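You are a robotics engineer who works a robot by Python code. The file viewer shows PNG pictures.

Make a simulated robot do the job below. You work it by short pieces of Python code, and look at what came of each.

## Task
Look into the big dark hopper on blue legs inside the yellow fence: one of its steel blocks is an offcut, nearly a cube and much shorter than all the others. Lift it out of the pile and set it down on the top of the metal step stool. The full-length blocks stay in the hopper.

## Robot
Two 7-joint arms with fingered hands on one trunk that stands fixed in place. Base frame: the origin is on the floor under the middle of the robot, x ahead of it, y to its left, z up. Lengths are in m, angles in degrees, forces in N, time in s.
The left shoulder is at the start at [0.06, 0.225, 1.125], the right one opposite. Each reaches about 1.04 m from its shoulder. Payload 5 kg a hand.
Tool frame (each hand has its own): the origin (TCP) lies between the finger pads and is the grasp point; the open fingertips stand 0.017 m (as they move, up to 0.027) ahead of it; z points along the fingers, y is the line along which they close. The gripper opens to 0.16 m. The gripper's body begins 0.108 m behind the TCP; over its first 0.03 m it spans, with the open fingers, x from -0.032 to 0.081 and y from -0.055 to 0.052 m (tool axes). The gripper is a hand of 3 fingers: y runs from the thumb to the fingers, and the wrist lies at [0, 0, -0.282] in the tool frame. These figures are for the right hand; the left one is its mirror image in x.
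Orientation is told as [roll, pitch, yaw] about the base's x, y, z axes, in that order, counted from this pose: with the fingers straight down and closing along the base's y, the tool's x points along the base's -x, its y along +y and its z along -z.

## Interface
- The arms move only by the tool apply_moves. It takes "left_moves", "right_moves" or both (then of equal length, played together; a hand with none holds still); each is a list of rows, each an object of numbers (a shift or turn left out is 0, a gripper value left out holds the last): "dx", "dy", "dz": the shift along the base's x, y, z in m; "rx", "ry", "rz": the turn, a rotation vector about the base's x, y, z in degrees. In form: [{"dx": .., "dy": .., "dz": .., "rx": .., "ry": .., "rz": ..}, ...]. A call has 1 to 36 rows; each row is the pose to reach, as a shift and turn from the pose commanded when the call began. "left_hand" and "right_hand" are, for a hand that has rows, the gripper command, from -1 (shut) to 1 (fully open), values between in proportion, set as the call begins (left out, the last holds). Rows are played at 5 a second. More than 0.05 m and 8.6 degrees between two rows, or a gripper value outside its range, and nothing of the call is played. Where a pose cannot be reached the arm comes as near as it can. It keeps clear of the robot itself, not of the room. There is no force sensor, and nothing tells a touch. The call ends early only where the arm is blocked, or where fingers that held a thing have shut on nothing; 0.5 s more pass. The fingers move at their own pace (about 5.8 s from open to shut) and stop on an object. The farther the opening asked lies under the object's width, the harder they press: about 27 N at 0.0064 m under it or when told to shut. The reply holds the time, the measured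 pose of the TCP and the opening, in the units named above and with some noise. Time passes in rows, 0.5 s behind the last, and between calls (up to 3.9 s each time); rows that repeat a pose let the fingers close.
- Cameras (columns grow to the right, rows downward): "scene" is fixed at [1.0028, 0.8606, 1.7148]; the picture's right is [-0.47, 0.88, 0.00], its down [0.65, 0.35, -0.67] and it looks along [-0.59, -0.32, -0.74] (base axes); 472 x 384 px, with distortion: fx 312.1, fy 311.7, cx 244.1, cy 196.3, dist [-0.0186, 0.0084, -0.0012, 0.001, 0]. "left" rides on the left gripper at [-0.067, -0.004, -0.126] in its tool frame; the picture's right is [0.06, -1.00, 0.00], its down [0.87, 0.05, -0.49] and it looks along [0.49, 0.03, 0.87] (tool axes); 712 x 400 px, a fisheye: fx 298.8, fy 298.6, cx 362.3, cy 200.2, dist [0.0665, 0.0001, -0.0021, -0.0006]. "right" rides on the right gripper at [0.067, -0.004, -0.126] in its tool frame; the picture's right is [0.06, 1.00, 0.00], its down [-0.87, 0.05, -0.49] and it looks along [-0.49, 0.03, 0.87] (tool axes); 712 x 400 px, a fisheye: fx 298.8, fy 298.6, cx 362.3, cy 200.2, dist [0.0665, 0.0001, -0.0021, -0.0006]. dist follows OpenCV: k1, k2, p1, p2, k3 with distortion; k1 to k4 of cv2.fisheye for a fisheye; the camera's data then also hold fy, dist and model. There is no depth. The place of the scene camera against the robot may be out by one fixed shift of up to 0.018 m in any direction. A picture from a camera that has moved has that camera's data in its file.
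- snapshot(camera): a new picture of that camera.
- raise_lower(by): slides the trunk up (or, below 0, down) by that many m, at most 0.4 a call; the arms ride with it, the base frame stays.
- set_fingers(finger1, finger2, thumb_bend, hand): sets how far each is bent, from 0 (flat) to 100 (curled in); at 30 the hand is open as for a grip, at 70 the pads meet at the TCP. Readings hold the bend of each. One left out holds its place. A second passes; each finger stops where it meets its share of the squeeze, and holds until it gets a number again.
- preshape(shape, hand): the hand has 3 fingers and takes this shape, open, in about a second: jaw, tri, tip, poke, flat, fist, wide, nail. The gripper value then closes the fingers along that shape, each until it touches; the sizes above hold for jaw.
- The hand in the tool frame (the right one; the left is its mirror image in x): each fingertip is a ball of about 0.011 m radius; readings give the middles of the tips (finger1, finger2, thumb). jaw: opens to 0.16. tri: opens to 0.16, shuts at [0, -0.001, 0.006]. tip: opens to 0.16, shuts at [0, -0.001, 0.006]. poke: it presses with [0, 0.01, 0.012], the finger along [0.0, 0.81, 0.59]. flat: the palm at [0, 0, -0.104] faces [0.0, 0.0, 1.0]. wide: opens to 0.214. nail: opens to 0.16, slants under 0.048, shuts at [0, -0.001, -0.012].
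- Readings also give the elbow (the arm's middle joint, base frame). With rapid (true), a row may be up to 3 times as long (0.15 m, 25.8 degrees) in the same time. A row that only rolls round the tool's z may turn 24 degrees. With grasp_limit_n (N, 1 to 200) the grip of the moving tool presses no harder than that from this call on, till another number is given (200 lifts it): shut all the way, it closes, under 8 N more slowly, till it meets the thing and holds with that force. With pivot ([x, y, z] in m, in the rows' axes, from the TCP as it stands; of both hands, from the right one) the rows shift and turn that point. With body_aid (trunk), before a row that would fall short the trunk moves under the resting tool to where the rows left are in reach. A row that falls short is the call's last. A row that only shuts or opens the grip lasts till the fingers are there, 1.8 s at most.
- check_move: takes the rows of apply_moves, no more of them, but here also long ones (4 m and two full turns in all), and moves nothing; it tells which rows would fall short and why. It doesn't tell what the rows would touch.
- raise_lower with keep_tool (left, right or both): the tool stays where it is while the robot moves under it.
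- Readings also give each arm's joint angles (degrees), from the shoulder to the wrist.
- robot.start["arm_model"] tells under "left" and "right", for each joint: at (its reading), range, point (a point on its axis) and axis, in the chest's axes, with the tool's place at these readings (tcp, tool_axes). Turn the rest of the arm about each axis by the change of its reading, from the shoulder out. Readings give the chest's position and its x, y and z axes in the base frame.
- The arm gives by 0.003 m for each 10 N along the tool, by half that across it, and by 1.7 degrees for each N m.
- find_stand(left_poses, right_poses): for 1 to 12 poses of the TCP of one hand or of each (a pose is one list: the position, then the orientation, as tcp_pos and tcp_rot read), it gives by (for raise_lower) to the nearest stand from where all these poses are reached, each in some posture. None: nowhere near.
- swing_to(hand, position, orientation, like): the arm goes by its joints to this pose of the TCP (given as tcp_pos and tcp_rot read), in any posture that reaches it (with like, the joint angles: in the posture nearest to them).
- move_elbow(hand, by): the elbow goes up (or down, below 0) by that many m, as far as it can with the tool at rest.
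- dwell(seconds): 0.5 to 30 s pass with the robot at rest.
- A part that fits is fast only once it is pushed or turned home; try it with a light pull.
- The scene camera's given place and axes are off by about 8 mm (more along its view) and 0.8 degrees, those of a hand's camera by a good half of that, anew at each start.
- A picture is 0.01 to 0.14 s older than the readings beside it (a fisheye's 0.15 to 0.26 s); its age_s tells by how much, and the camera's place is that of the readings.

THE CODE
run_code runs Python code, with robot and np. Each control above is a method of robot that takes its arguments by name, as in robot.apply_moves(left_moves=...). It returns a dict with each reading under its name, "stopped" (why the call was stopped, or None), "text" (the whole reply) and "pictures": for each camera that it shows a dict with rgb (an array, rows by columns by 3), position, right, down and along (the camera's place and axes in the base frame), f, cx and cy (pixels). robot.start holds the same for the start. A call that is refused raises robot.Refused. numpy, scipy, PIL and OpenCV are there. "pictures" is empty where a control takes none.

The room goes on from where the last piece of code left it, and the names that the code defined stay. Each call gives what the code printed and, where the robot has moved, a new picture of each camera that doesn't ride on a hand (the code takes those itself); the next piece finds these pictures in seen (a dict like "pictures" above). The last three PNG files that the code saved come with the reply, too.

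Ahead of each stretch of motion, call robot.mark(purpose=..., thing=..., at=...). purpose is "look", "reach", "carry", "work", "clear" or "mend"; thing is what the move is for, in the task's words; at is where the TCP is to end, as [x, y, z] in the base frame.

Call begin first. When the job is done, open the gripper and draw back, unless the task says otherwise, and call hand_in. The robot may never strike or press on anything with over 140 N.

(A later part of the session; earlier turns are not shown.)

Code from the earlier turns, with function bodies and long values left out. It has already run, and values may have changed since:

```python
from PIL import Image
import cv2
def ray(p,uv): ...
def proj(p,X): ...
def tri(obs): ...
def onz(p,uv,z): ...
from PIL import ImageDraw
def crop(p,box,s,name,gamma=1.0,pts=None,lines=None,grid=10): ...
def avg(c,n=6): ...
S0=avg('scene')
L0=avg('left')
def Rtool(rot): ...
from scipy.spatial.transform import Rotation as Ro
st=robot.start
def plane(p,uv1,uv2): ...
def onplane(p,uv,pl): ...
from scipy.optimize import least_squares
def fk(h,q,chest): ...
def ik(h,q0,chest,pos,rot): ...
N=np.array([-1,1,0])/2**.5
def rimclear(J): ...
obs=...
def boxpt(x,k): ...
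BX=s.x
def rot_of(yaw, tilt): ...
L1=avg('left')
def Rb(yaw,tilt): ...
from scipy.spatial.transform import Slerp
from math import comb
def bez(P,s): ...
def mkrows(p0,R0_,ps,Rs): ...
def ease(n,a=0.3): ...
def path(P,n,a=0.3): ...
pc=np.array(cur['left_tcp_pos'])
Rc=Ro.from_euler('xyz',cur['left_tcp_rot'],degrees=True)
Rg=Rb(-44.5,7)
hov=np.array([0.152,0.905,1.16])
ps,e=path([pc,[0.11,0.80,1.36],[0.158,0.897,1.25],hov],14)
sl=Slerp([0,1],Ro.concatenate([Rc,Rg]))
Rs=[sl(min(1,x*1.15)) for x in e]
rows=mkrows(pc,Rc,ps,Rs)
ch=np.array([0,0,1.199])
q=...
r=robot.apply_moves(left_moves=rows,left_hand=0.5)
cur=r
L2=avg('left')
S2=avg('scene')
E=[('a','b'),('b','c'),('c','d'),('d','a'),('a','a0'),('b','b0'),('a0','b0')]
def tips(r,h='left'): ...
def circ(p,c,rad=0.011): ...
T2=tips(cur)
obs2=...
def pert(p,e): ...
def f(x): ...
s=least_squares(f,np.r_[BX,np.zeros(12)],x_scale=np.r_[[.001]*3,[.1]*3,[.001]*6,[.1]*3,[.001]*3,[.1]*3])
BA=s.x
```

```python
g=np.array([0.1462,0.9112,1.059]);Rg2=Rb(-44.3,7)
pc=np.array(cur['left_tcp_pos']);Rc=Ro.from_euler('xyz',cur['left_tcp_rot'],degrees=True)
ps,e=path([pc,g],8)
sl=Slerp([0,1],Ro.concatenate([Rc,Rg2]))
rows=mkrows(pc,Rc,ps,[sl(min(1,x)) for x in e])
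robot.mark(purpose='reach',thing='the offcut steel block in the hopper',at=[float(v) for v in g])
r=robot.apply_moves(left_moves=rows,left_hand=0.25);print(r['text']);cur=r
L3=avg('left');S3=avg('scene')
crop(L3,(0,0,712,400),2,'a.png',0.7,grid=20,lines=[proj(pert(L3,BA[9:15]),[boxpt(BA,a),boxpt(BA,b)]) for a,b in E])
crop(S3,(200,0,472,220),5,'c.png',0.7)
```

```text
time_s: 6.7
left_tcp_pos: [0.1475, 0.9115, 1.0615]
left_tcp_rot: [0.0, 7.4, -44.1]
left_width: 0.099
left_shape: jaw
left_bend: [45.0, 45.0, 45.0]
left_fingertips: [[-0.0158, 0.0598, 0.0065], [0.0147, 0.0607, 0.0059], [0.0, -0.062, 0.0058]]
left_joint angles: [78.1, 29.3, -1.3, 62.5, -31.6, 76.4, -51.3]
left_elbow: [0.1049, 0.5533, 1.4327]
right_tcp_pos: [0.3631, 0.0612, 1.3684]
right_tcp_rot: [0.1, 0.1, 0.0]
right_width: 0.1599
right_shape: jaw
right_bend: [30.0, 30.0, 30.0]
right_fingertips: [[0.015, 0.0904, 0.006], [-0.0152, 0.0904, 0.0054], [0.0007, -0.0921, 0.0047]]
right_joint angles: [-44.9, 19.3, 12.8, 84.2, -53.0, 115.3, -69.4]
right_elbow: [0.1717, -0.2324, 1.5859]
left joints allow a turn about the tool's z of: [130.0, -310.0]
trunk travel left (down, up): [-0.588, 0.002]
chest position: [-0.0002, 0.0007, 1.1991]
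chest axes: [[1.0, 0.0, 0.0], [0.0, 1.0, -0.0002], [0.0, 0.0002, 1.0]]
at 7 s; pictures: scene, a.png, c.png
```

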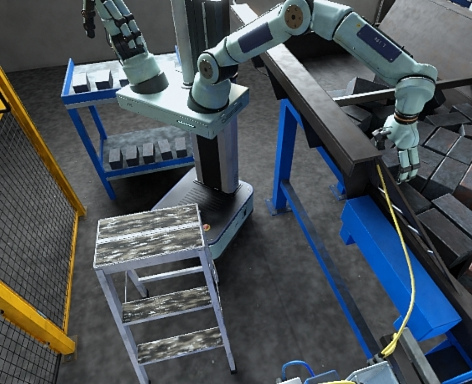

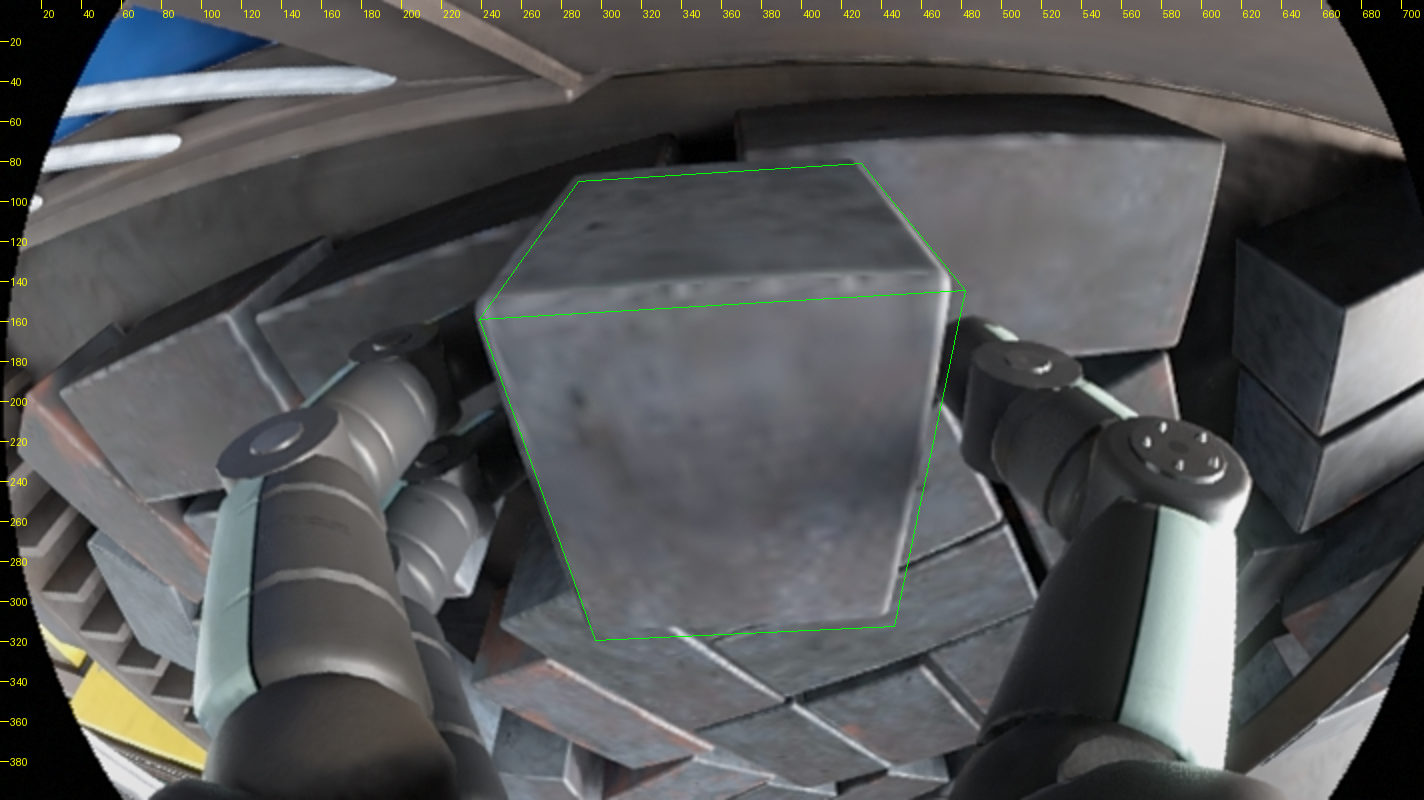

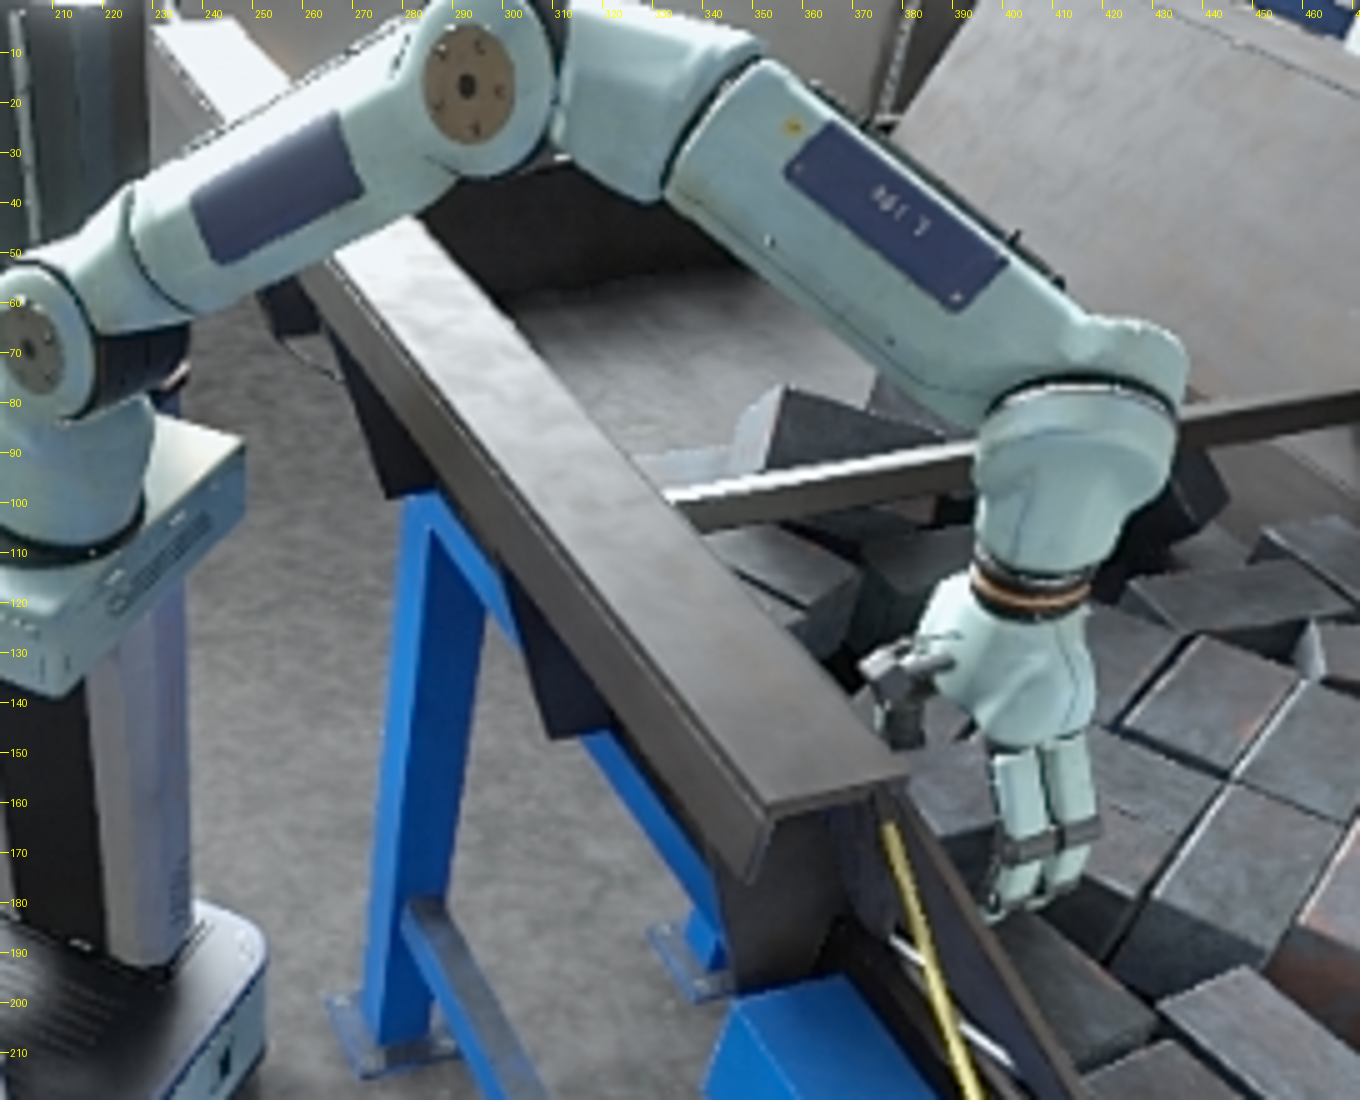

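```python
obs2+=[(L3,'a',(236,150)),(L3,'b',(476,134)),(L3,'c',(445,306)),(L3,'a0',(286,88)),(L3,'b0',(430,79))]
s=least_squares(f,BA,x_scale=np.r_[[.001]*3,[.1]*3,[.001]*6,[.1]*3,[.001]*3,[.1]*3]);print(s.x,np.abs(s.fun).max());BA=s.x
Rbx=Ro.from_euler('xyz',BA[3:6],degrees=True)
print(Rbx.inv().apply(tips(cur)-BA[:3]))
```

```text
[ 0.1447  0.9175  1.0585 -0.8561 -0.1619 46.0321  0.0741  0.0893  0.0725
 -0.001   0.0074  0.0052  1.4504 -0.4166 -0.2729  0.0014  0.0019 -0.001
  0.0247  0.0392 -0.0193] 4.8347846467821345
[[ 0.0574 -0.0211 -0.0059]
 [ 0.0584  0.009  -0.001 ]
 [-0.0643 -0.0052 -0.0026]]
at 7 s; pictures: none, as the robot has not moved
```

```python
views=[L0,L1,L2,L3]
def vi(p): return [i for i,v in enumerate(views) if v is p][0]
def f2(x):
    out=[proj(pert(p,x[15:21] if p is S0 else x[9:15]+x[21+6*vi(p):27+6*vi(p)]),boxpt(x,k))[0]-uv for p,k,uv in obs2]
    w=np.repeat([2.0 if p is L3 else 1.2 if p is L2 else 0.7 for p,k,uv in obs2],2)
    return np.r_[np.concatenate(out)/w,x[9:12]/0.002,x[12:15]/0.3,x[15:18]/0.01,x[18:21]/0.5,x[21:]/np.tile([.001]*3+[.2]*3,4)]
x0=np.r_[BX,np.zeros(36)]
s=least_squares(f2,x0,x_scale=np.r_[[.001]*3,[.1]*3,[.001]*3,np.tile([.001]*3+[.1]*3,6)]);print(s.x[:21],np.abs(s.fun).max());BA=s.x
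print(s.x[21:].reshape(4,6))
Rbx=Ro.from_euler('xyz',BA[3:6],degrees=True)
print(Rbx.inv().apply(tips(cur)-BA[:3]))
print(L3['position'],np.array(cur['left_tcp_pos'])+Rtool(cur['left_tcp_rot'])@np.array([-0.067,-0.004,-0.126]),L3['along'],Rtool(cur['left_tcp_rot'])@Rtool([0,0,0.1]).T@L0['along'])
```

```text
[ 0.1469  0.9098  1.0612 -0.147   0.1771 45.7779  0.0726  0.0879  0.0732
  0.0013  0.0001  0.0003  0.4609 -0.1423  0.0925 -0.0023 -0.0001  0.0008
  0.1177 -0.1154 -0.0387] 1.573753421235194
[[-0.      0.     -0.     -0.0196  0.0022 -0.0583]
 [ 0.0003 -0.0003 -0.0003  0.1059 -0.0517  0.0831]
 [-0.0004 -0.0008  0.0001  0.1347 -0.0264 -0.0248]
 [ 0.0005  0.0012  0.0002 -0.0162  0.0127  0.0412]]
[[ 0.0615 -0.014  -0.008 ]
 [ 0.0623  0.0162 -0.0034]
 [-0.0604  0.0013 -0.0056]]
[0.2041 0.8512 1.1766] [0.2041 0.8511 1.1778] [-0.4077  0.4379 -0.8013] [-0.4076  0.4403 -0.8001]
at 7 s; pictures: none, as the robot has not moved
```

```python
robot.mark(purpose='reach',thing='the offcut steel block in the hopper',at=[float(v) for v in cur['left_tcp_pos']])
r=robot.apply_moves(left_moves=[dict(dx=0,dy=0,dz=0)],left_hand=-1);print(r['text']);cur=r
L4=avg('left')
crop(L4,(0,0,712,400),2,'a.png',0.6,grid=20)
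```

```text
time_s: 9.1
left_tcp_pos: [0.1479, 0.9118, 1.0615]
left_tcp_rot: [-0.1, 7.2, -44.1]
left_width: 0.0684
left_shape: jaw
left_bend: [53.0, 53.0, 53.0]
left_fingertips: [[-0.0152, 0.0449, 0.0058], [0.0151, 0.0443, 0.0064], [0.0003, -0.046, 0.0047]]
left_joint angles: [78.1, 29.3, -1.3, 62.5, -31.6, 76.3, -51.3]
left_elbow: [0.1049, 0.5533, 1.4327]
right_tcp_pos: [0.3633, 0.0614, 1.3683]
right_tcp_rot: [0.1, 0.1, 0.0]
right_width: 0.1599
right_shape: jaw
right_bend: [30.0, 30.0, 30.0]
right_fingertips: [[0.015, 0.0904, 0.006], [-0.0152, 0.0904, 0.0054], [0.0007, -0.0921, 0.0047]]
right_joint angles: [-44.9, 19.3, 12.8, 84.2, -53.0, 115.3, -69.4]
right_elbow: [0.1717, -0.2324, 1.5859]
left joints allow a turn about the tool's z of: [130.0, -310.0]
trunk travel left (down, up): [-0.588, 0.002]
chest position: [-0.0, 0.0009, 1.1991]
chest axes: [[1.0, -0.0001, -0.0001], [0.0001, 1.0, -0.0004], [0.0001, 0.0004, 1.0]]
at 9 s; pictures: scene, a.png
```

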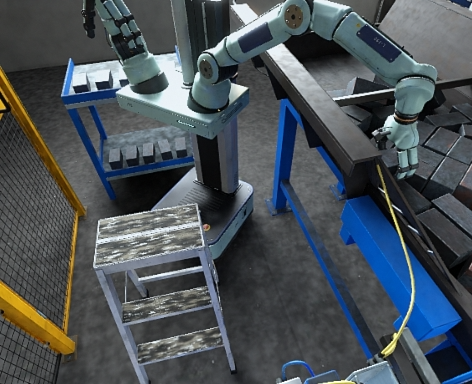

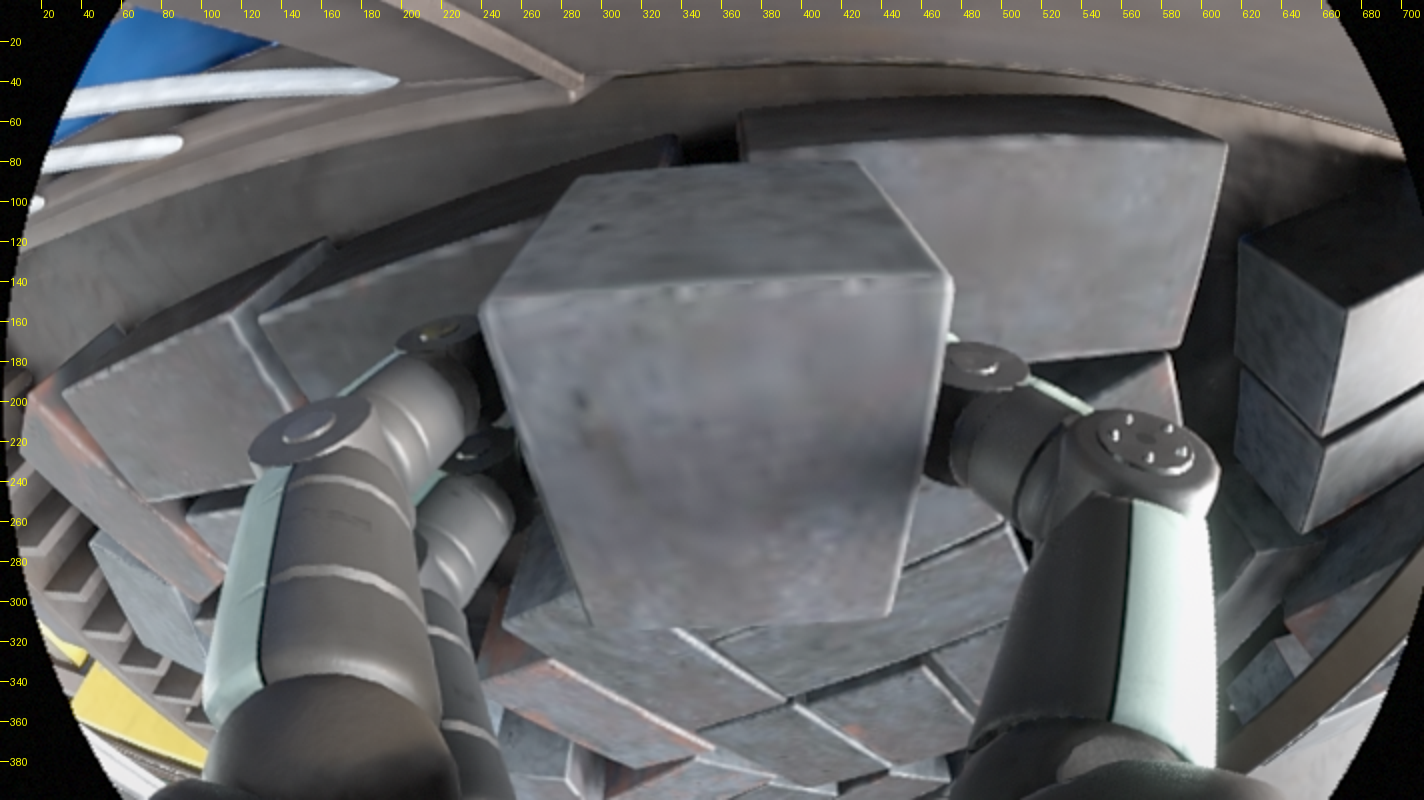

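```python
gp=np.array(cur['left_tcp_pos']);gR=Ro.from_euler('xyz',[0,7.3,-44.1],degrees=True)
robot.mark(purpose='carry',thing='the offcut steel block',at=[float(v) for v in gp+[0,0,0.045]])
r=robot.apply_moves(left_moves=[dict(dz=z) for z in [0.003,0.008,0.015,0.024,0.034,0.041,0.045]]);print(r['text']);cur=r
L5=avg('left')
crop(L5,(0,0,712,400),2,'a.png',0.6,grid=20)
```

```text
time_s: 12.4
left_tcp_pos: [0.1502, 0.9139, 1.1184]
left_tcp_rot: [1.5, 7.8, -43.9]
left_width: 0.0345
left_shape: jaw
left_bend: [67.0, 67.0, 63.0]
left_fingertips: [[-0.015, 0.02, 0.0018], [0.015, 0.0198, 0.0019], [-0.0001, -0.0174, -0.0012]]
left_joint angles: [77.2, 26.3, -2.0, 58.9, -32.8, 82.6, -54.6]
left_elbow: [0.106, 0.538, 1.4495]
right_tcp_pos: [0.3627, 0.0616, 1.3682]
right_tcp_rot: [0.1, 0.1, 0.1]
right_width: 0.1599
right_shape: jaw
right_bend: [30.0, 30.0, 30.0]
right_fingertips: [[0.015, 0.0904, 0.006], [-0.0152, 0.0904, 0.0054], [0.0007, -0.0921, 0.0047]]
right_joint angles: [-44.9, 19.3, 12.8, 84.2, -53.0, 115.4, -69.5]
right_elbow: [0.1728, -0.2331, 1.5886]
left joints allow a turn about the tool's z of: [120.0, -310.0]
trunk travel left (down, up): [-0.588, 0.002]
chest position: [-0.0006, 0.0003, 1.199]
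chest axes: [[1.0, 0.0009, 0.0003], [-0.0009, 1.0, 0.0002], [-0.0003, -0.0002, 1.0]]
stopped in row 7 (left hand): the held thing left the tool; the commanded pose is now the measured one
at 12 s; pictures: scene, a.png
```

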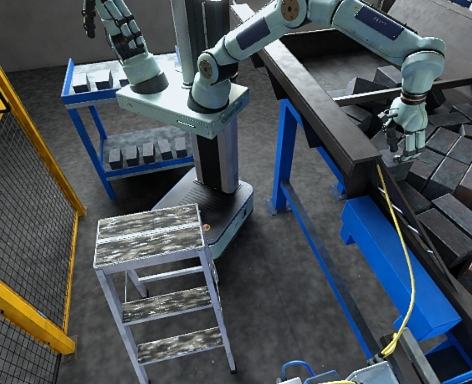

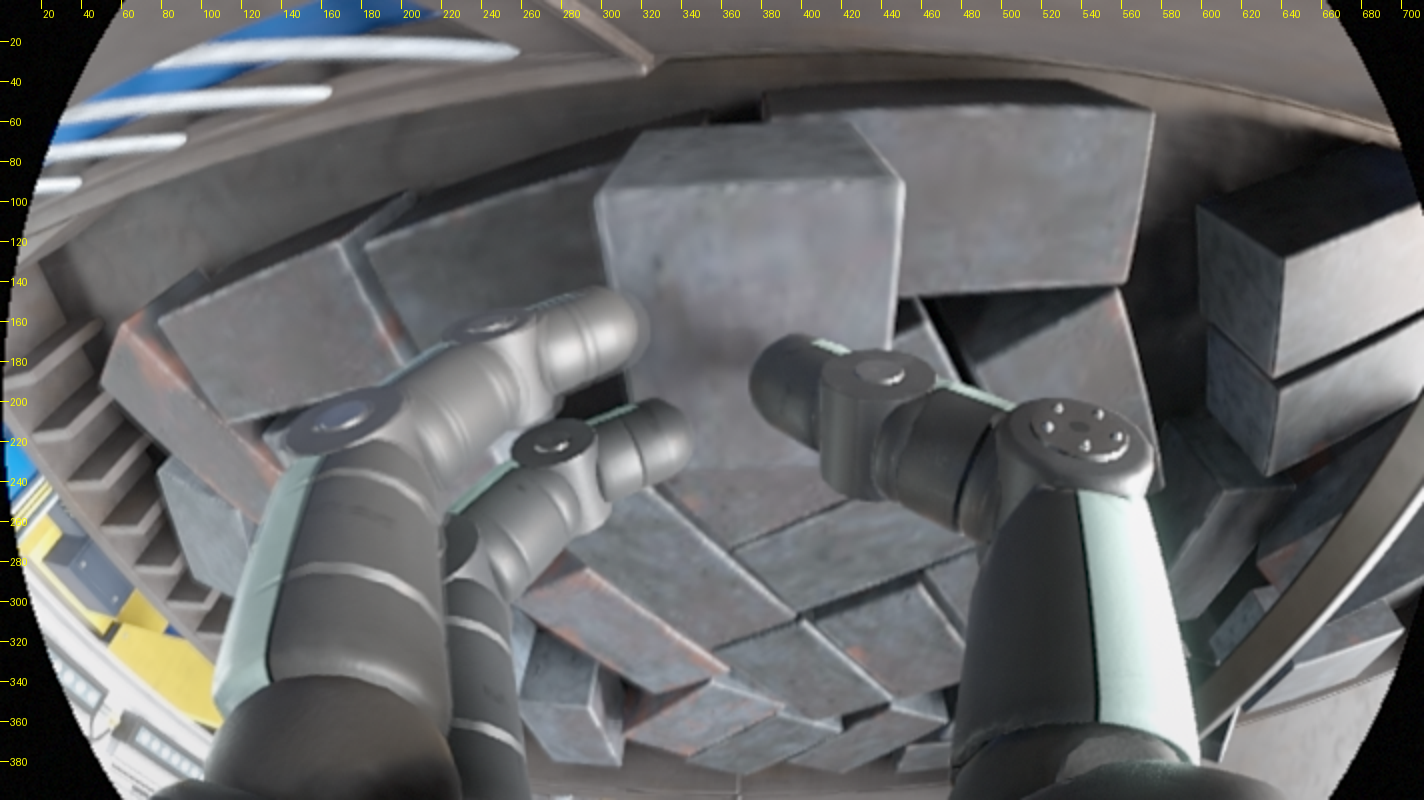

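```python
L6=avg('left');S6=avg('scene')
print(L5['position'],L6['position'])
mount=BA[9:15]
crop(L6,(0,0,712,400),2,'a.png',0.6,grid=20,lines=[proj(pert(L6,mount),np.linspace(boxpt(BA,a),boxpt(BA,b),8)) for a,b in E])
c0=BA[:3].copy();Ub=Rbx.apply([1,0,0]);Ub[2]=0;Ub/=np.linalg.norm(Ub);Nb=np.cross([0,0,1],Ub)
def ortho(p,z,half=0.2,res=0.0005,gamma=0.6):
    g=np.arange(-half,half,res);uu,nn=np.meshgrid(g,-g)
    X=c0[None]*[1,1,0]+uu.reshape(-1,1)*Ub+nn.reshape(-1,1)*Nb+[0,0,z]
    uv=proj(p,X).astype(np.float32).reshape(len(g),len(g),2)
    a=cv2.remap(p['rgb'].astype(np.float32),uv[...,0],uv[...,1],cv2.INTER_CUBIC)
    im=Image.fromarray((255*(np.clip(a,0,255)/255)**gamma).astype(np.uint8));d=ImageDraw.Draw(im)
    T=lambda u,n:((u+half)/res,(half-n)/res)
    for v in np.arange(-half+0.02,half,0.02):
        d.text((T(v,0)[0]-6,2),f'{v*100:.0f}',fill='yellow');d.text((2,T(0,v)[1]-5),f'{v*100:.0f}',fill='yellow')
        for w in np.arange(-half+0.02,half,0.02): d.point(T(v,w),fill='yellow')
    d.polygon([T(a*.0363,b*.044) for a,b in [(1,1),(1,-1),(-1,-1),(-1,1)]],outline='lime')
    return im
def side(ims,name):
    W=Image.new('RGB',(sum(i.width for i in ims),ims[0].height));x=0
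    for i in ims: W.paste(i,(x,0));x+=i.width
    W.save(name)
side([ortho(pert(L0,mount),1.0245),ortho(pert(L2,mount),1.0245)],'b.png')
side([ortho(pert(S0,BA[15:21]),1.0245),ortho(pert(L1,mount),1.0245)],'c.png')
for qq in [[78.1,29.3,-1.3,62.5,-31.6,76.3,-51.3],cur['left_joint angles']]:
    print(fk('left',np.array(qq),ch)[1])
print(ik('left',np.array([78.1,29.3,-1.3,62.5,-31.6,76.3,-51.3]),ch,fk('left',np.array([78.1,29.3,-1.3,62.5,-31.6,76.3,-51.3]),ch)[1]+[0,0,.045],[0,7.3,-44.1]))
```

```text
[0.2042 0.8504 1.2326] [0.2056 0.8496 1.2341]
[0.1473 0.9121 1.0604]
[0.1515 0.9144 1.1179]
(array([ 77.5933,  27.5501,  -1.7226,  58.4743, -33.6608,  83.5387,
       -54.8683]), np.float64(0.0015593815121918402))
at 13 s; pictures: a.png, b.png, c.png
```

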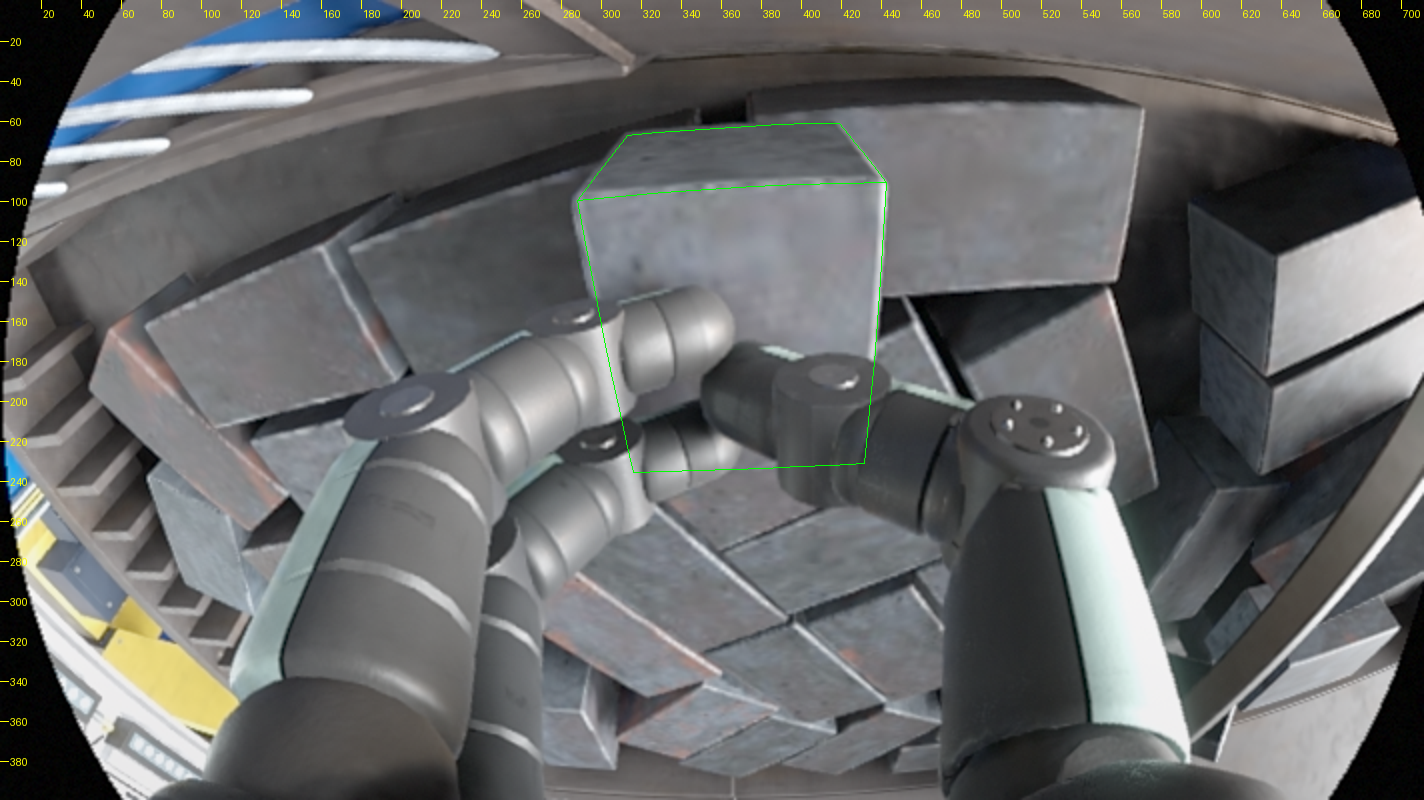

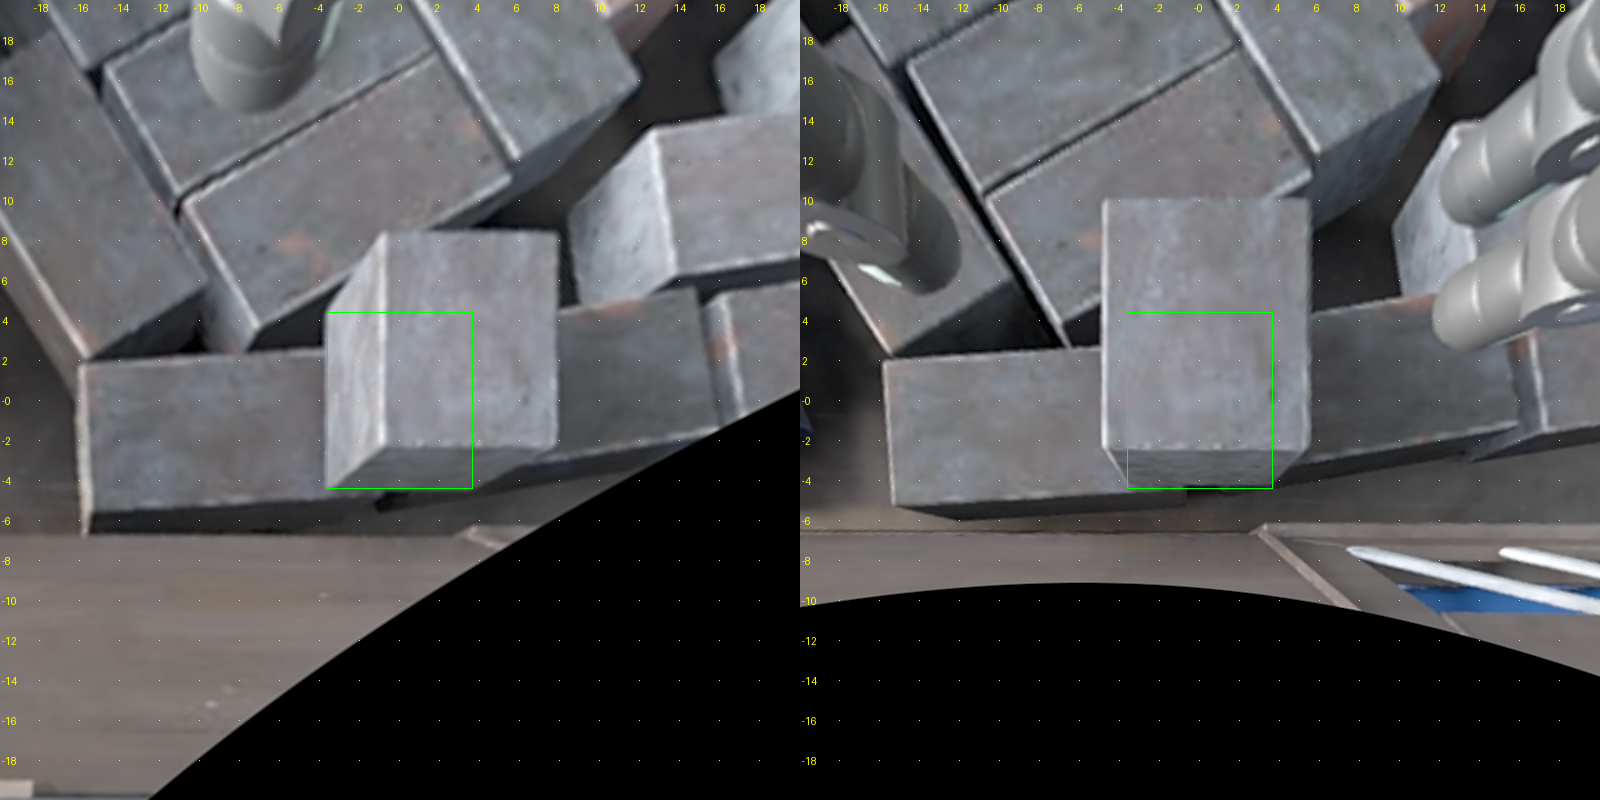

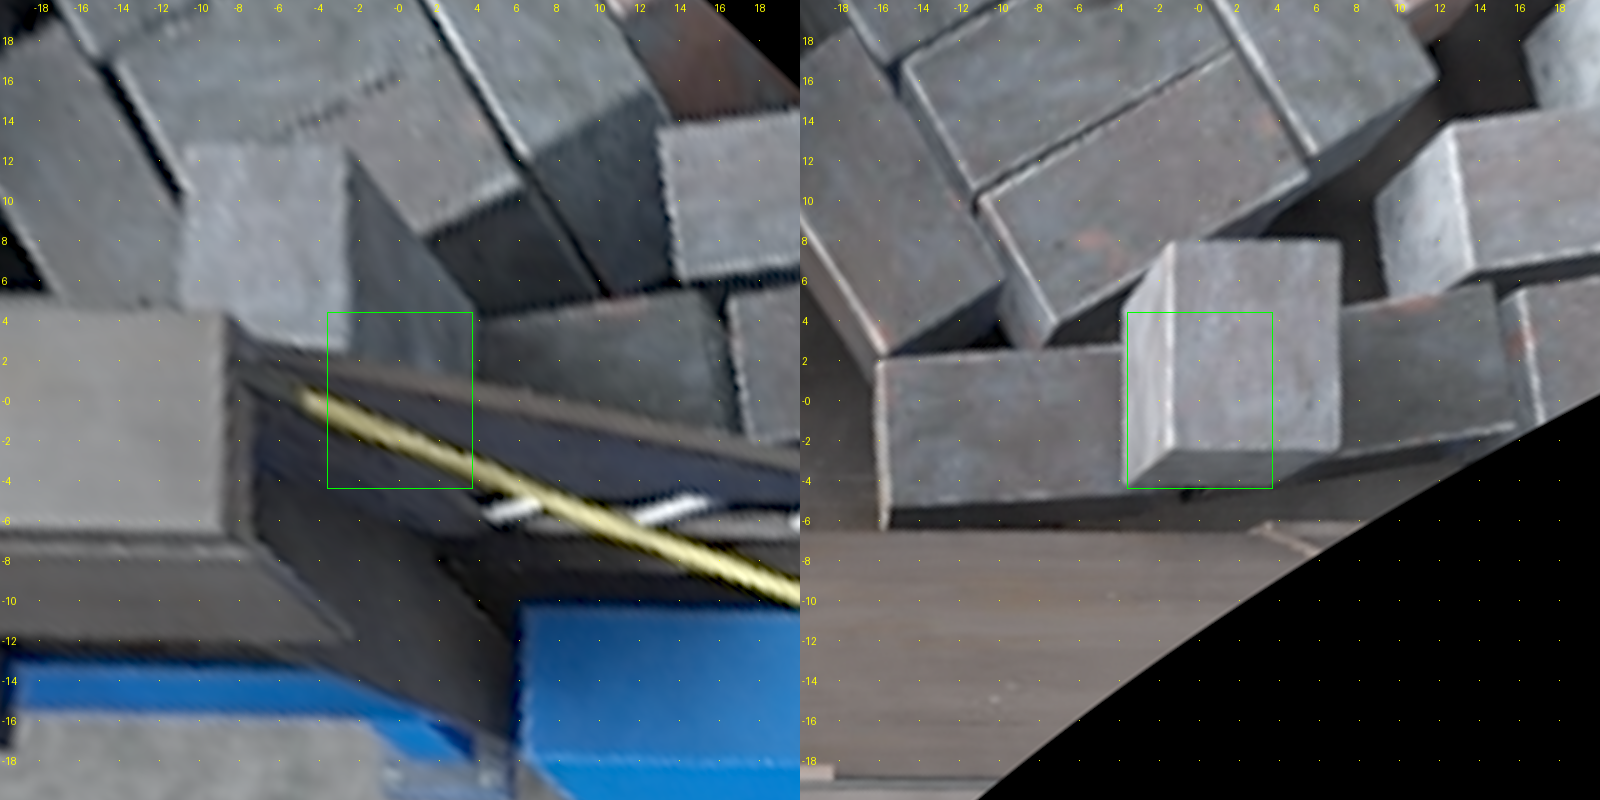

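```python
R0t=Rtool(st['left_tcp_rot'])
CT=dict(L0);CT['position']=np.array([-0.067,-0.004,-0.126])
for k in ['right','down','along']: CT[k]=R0t.T@L0[k]
CT=pert(CT,mount)
def onx(uv,x):
    d=ray(CT,uv);return (CT['position']+d*(x-CT['position'][0])/d[0])[1:]
for b,fd,fm,td,tm in [(30,(171,173),(140,218),(555,178),(572,219)),(40,(185,173),(134,222),(531,180),(593,225)),(45,(194,171),(138,217),(514,181),(589,223)),(53,(219,167),(154,213),(492,182),(573,219)),(75,(287,158),(203,201),(417,187),(520,210))]:
    print(b,'f',onx(fd,-0.029),onx(fm,-0.030),'t',onx(td,-0.015),onx(tm,-0.016))
print(BA[9:15])
side([ortho(pert(L0,mount),1.0245,half=0.4,res=0.001),ortho(pert(L2,mount),1.0245,half=0.4,res=0.001)],'b.png')
crop(S0,(300,0,400,75),12,'a.png',0.7)
crop(L6,(160,120,580,280),4,'c.png',0.6)
```

```text
30 f [ 0.0763 -0.0253] [ 0.0636 -0.0626] t [-0.0837 -0.0226] [-0.0702 -0.0549]
40 f [ 0.068 -0.027] [ 0.0644 -0.0647] t [-0.0711 -0.0235] [-0.0759 -0.0594]
45 f [ 0.0643 -0.0259] [ 0.0649 -0.0619] t [-0.0631 -0.0237] [-0.0752 -0.0581]
53 f [ 0.0535 -0.0243] [ 0.0597 -0.06  ] t [-0.0533 -0.0236] [-0.0706 -0.055 ]
75 f [ 0.0261 -0.0213] [ 0.0447 -0.0544] t [-0.0225 -0.0245] [-0.0541 -0.0471]
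[ 0.0013  0.0001  0.0003  0.4609 -0.1423  0.0925]
at 13 s; pictures: b.png, a.png, c.png
```

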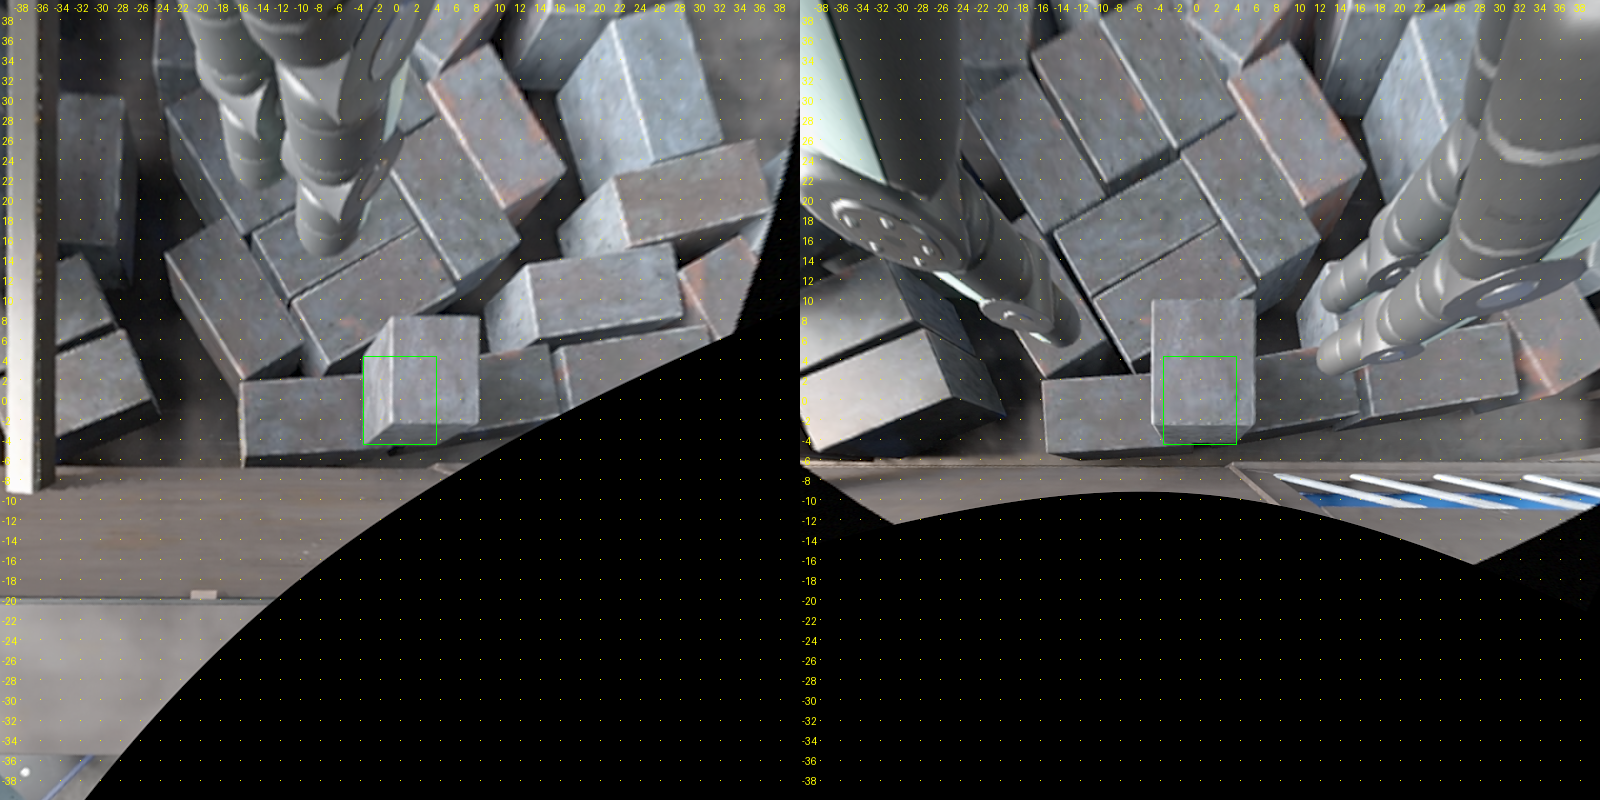

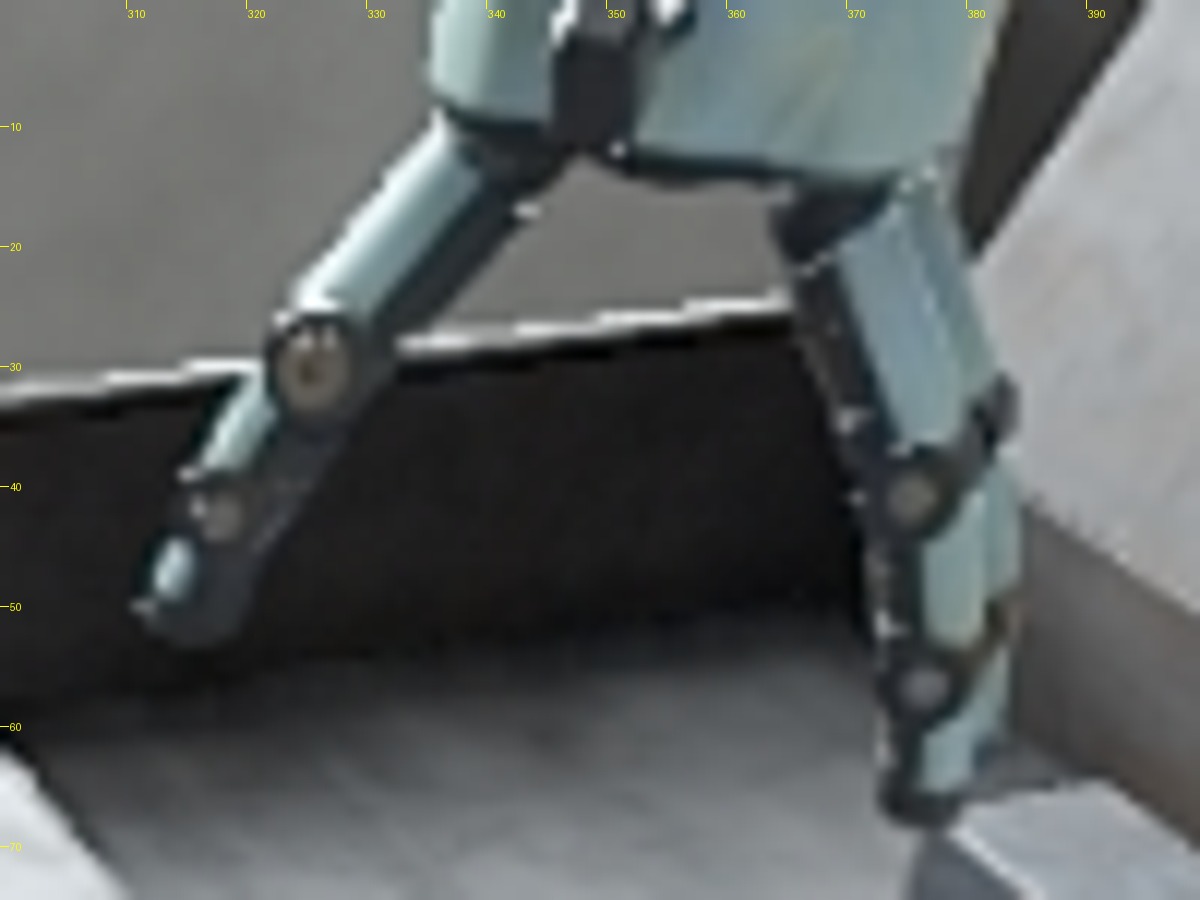

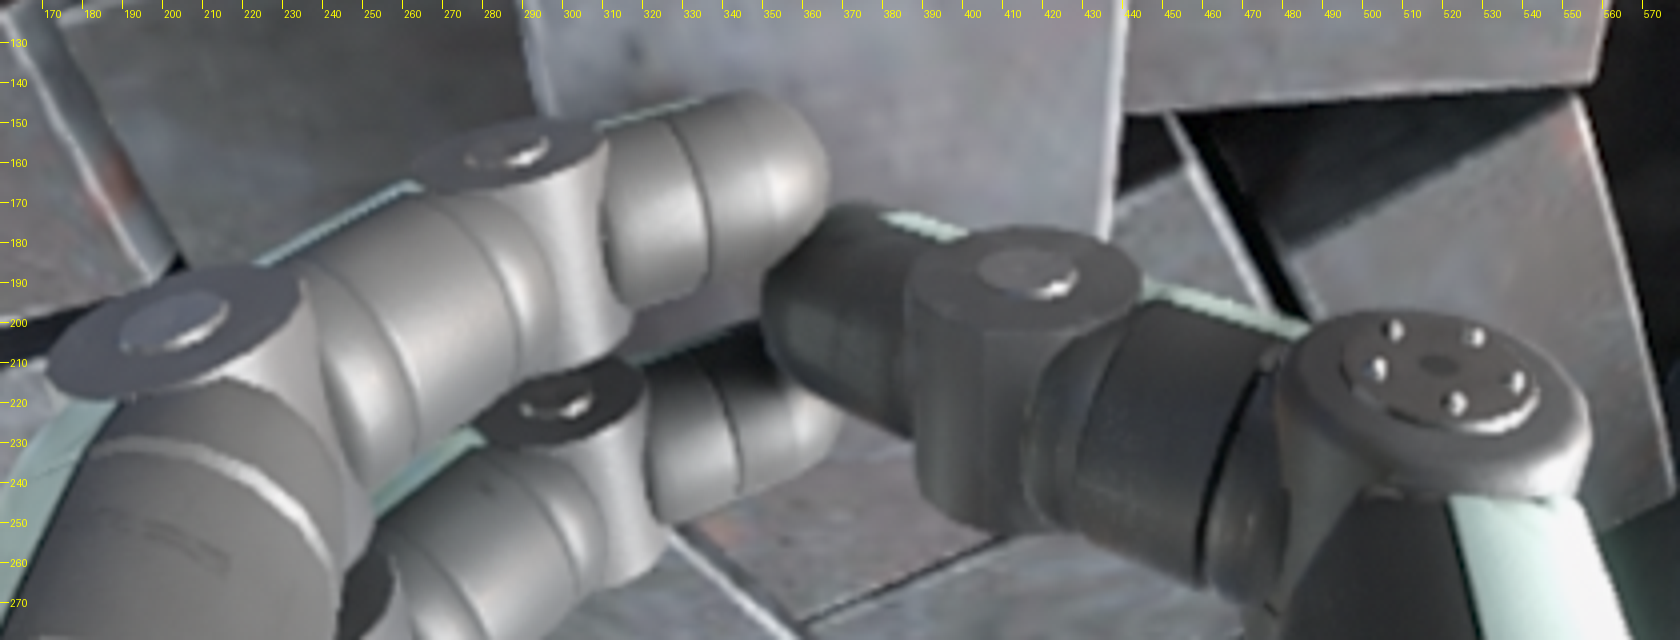

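```python
def pose(r): return np.array(r['left_tcp_pos']),Ro.from_euler('xyz',r['left_tcp_rot'],degrees=True)
def show(r):
    print({k:r[k] for k in ['time_s','stopped','left_tcp_pos','left_tcp_rot','left_width','left_bend','left_fingertips','left_joint angles','left_elbow','chest position','chest axes']})
def campose(p):
    M=np.stack([p['right'],p['down'],p['along']],1);M0=R0t.T@np.stack([L0['right'],L0['down'],L0['along']],1)
    R=M@np.linalg.inv(M0);off=R0t.T@(L0['position']-np.array(st['left_tcp_pos']))
    return p['position']-R@off,Ro.from_matrix(R@np.diag([-1,1,-1.]))
pc,Rc=campose(avg('left'));print(pc,Rc.as_euler('xyz',degrees=True))
g=np.array([0.1473,0.9103,1.053]);Rg2=Rb(-44.2,6)
robot.mark(purpose='mend',thing='the offcut steel block',at=[float(v) for v in g])
top=np.array([g[0],g[1],1.128])
rows=mkrows(pc,Rc,[(pc+top)/2+[0,0,.002],top,top,top],[Rg2]*4)
r=robot.apply_moves(left_moves=rows,left_hand=0.2);show(r)
while r['left_width']<0.088:
    r=robot.apply_moves(left_moves=[dict(dx=0)],left_hand=0.2);show(r)
cur=r
```

```text
[0.1514 0.9139 1.119 ] [  1.2779   7.6461 -44.0656]
{'time_s': 14.9, 'stopped': None, 'left_tcp_pos': [0.1458, 0.9112, 1.1251], 'left_tcp_rot': [-0.1, 6.1, -44.3], 'left_width': 0.0951, 'left_bend': [46.0, 46.0, 47.0], 'left_fingertips': [[-0.0157, 0.0579, 0.0071], [0.0143, 0.0576, 0.0057], [-0.0002, -0.0601, 0.0054]], 'left_joint angles': [77.8, 27.3, -2.3, 55.6, -33.7, 88.0, -58.2], 'left_elbow': [0.1078, 0.539, 1.4461], 'chest position': [-0.0002, 0.0008, 1.1991], 'chest axes': [[1.0, 0.0, 0.0], [0.0, 1.0, -0.0003], [0.0, 0.0003, 1.0]]}
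at 15 s; pictures: scene
```

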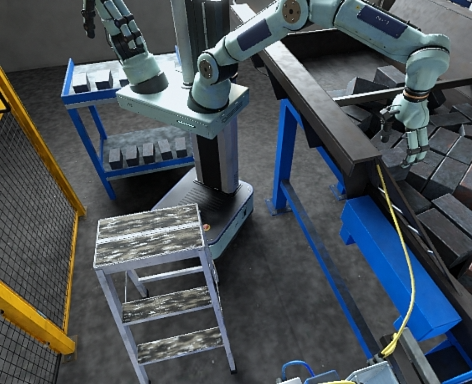

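```python
pc,Rc=campose(avg('left'));print(pc,Rc.as_euler('xyz',degrees=True))
ps,e=path([pc,g-[0.001,0,0.001]],6)
r=robot.apply_moves(left_moves=mkrows(pc,Rc,ps,[Rc]*6));show(r)
if r['stopped'] is None and abs(r['left_tcp_pos'][2]-g[2])<0.005:
    L7=avg('left')
    r=robot.apply_moves(left_moves=[dict(dx=0)],left_hand=-1,grasp_limit_n=200);show(r)
    L8=avg('left')
    r=robot.dwell(seconds=2.0);show(r)
    L9=avg('left')
    crop(L8,(0,0,712,400),2,'a.png',0.6,grid=20);crop(L9,(0,0,712,400),2,'b.png',0.6,grid=20)
cur=r
```

```text
[0.1469 0.9121 1.1263] [ -0.0853   6.076  -44.2015]
{'time_s': 16.4, 'stopped': None, 'left_tcp_pos': [0.146, 0.9089, 1.051], 'left_tcp_rot': [-0.1, 6.1, -44.3], 'left_width': 0.0952, 'left_bend': [46.0, 46.0, 47.0], 'left_fingertips': [[-0.0157, 0.0579, 0.0071], [0.0143, 0.0576, 0.0057], [-0.0002, -0.0601, 0.0054]], 'left_joint angles': [78.3, 29.7, -2.0, 63.3, -29.4, 75.4, -52.4], 'left_elbow': [0.1072, 0.5514, 1.431], 'chest position': [-0.0002, 0.0008, 1.1991], 'chest axes': [[1.0, 0.0, 0.0], [0.0, 1.0, -0.0003], [0.0, 0.0003, 1.0]]}
{'time_s': 18.4, 'stopped': None, 'left_tcp_pos': [0.1457, 0.9087, 1.0508], 'left_tcp_rot': [0.0, 6.1, -44.3], 'left_width': 0.0689, 'left_bend': [51.0, 50.0, 55.0], 'left_fingertips': [[-0.0145, 0.0487, 0.006], [0.0148, 0.0499, 0.0062], [0.0001, -0.0417, 0.0049]], 'left_joint angles': [78.4, 29.7, -2.0, 63.4, -29.3, 75.3, -52.4], 'left_elbow': [0.1069, 0.5531, 1.4315], 'chest position': [-0.0002, 0.0008, 1.1991], 'chest axes': [[1.0, 0.0001, 0.0], [-0.0001, 1.0, -0.0003], [0.0, 0.0003, 1.0]]}
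{'time_s': 20.4, 'stopped': None, 'left_tcp_pos': [0.1458, 0.9087, 1.0508], 'left_tcp_rot': [-0.1, 6.1, -44.3], 'left_width': 0.0689, 'left_bend': [51.0, 51.0, 55.0], 'left_fingertips': [[-0.0145, 0.0487, 0.006], [0.0148, 0.0499, 0.0062], [0.0001, -0.0417, 0.0049]], 'left_joint angles': [78.4, 29.7, -2.0, 63.4, -29.4, 75.3, -52.4], 'left_elbow': [0.1052, 0.5513, 1.4327], 'chest position': [-0.0002, 0.0008, 1.1991], 'chest axes': [[1.0, 0.0, 0.0], [0.0, 1.0, -0.0003], [0.0, 0.0003, 1.0]]}
at 20 s; pictures: scene, a.png, b.png
```

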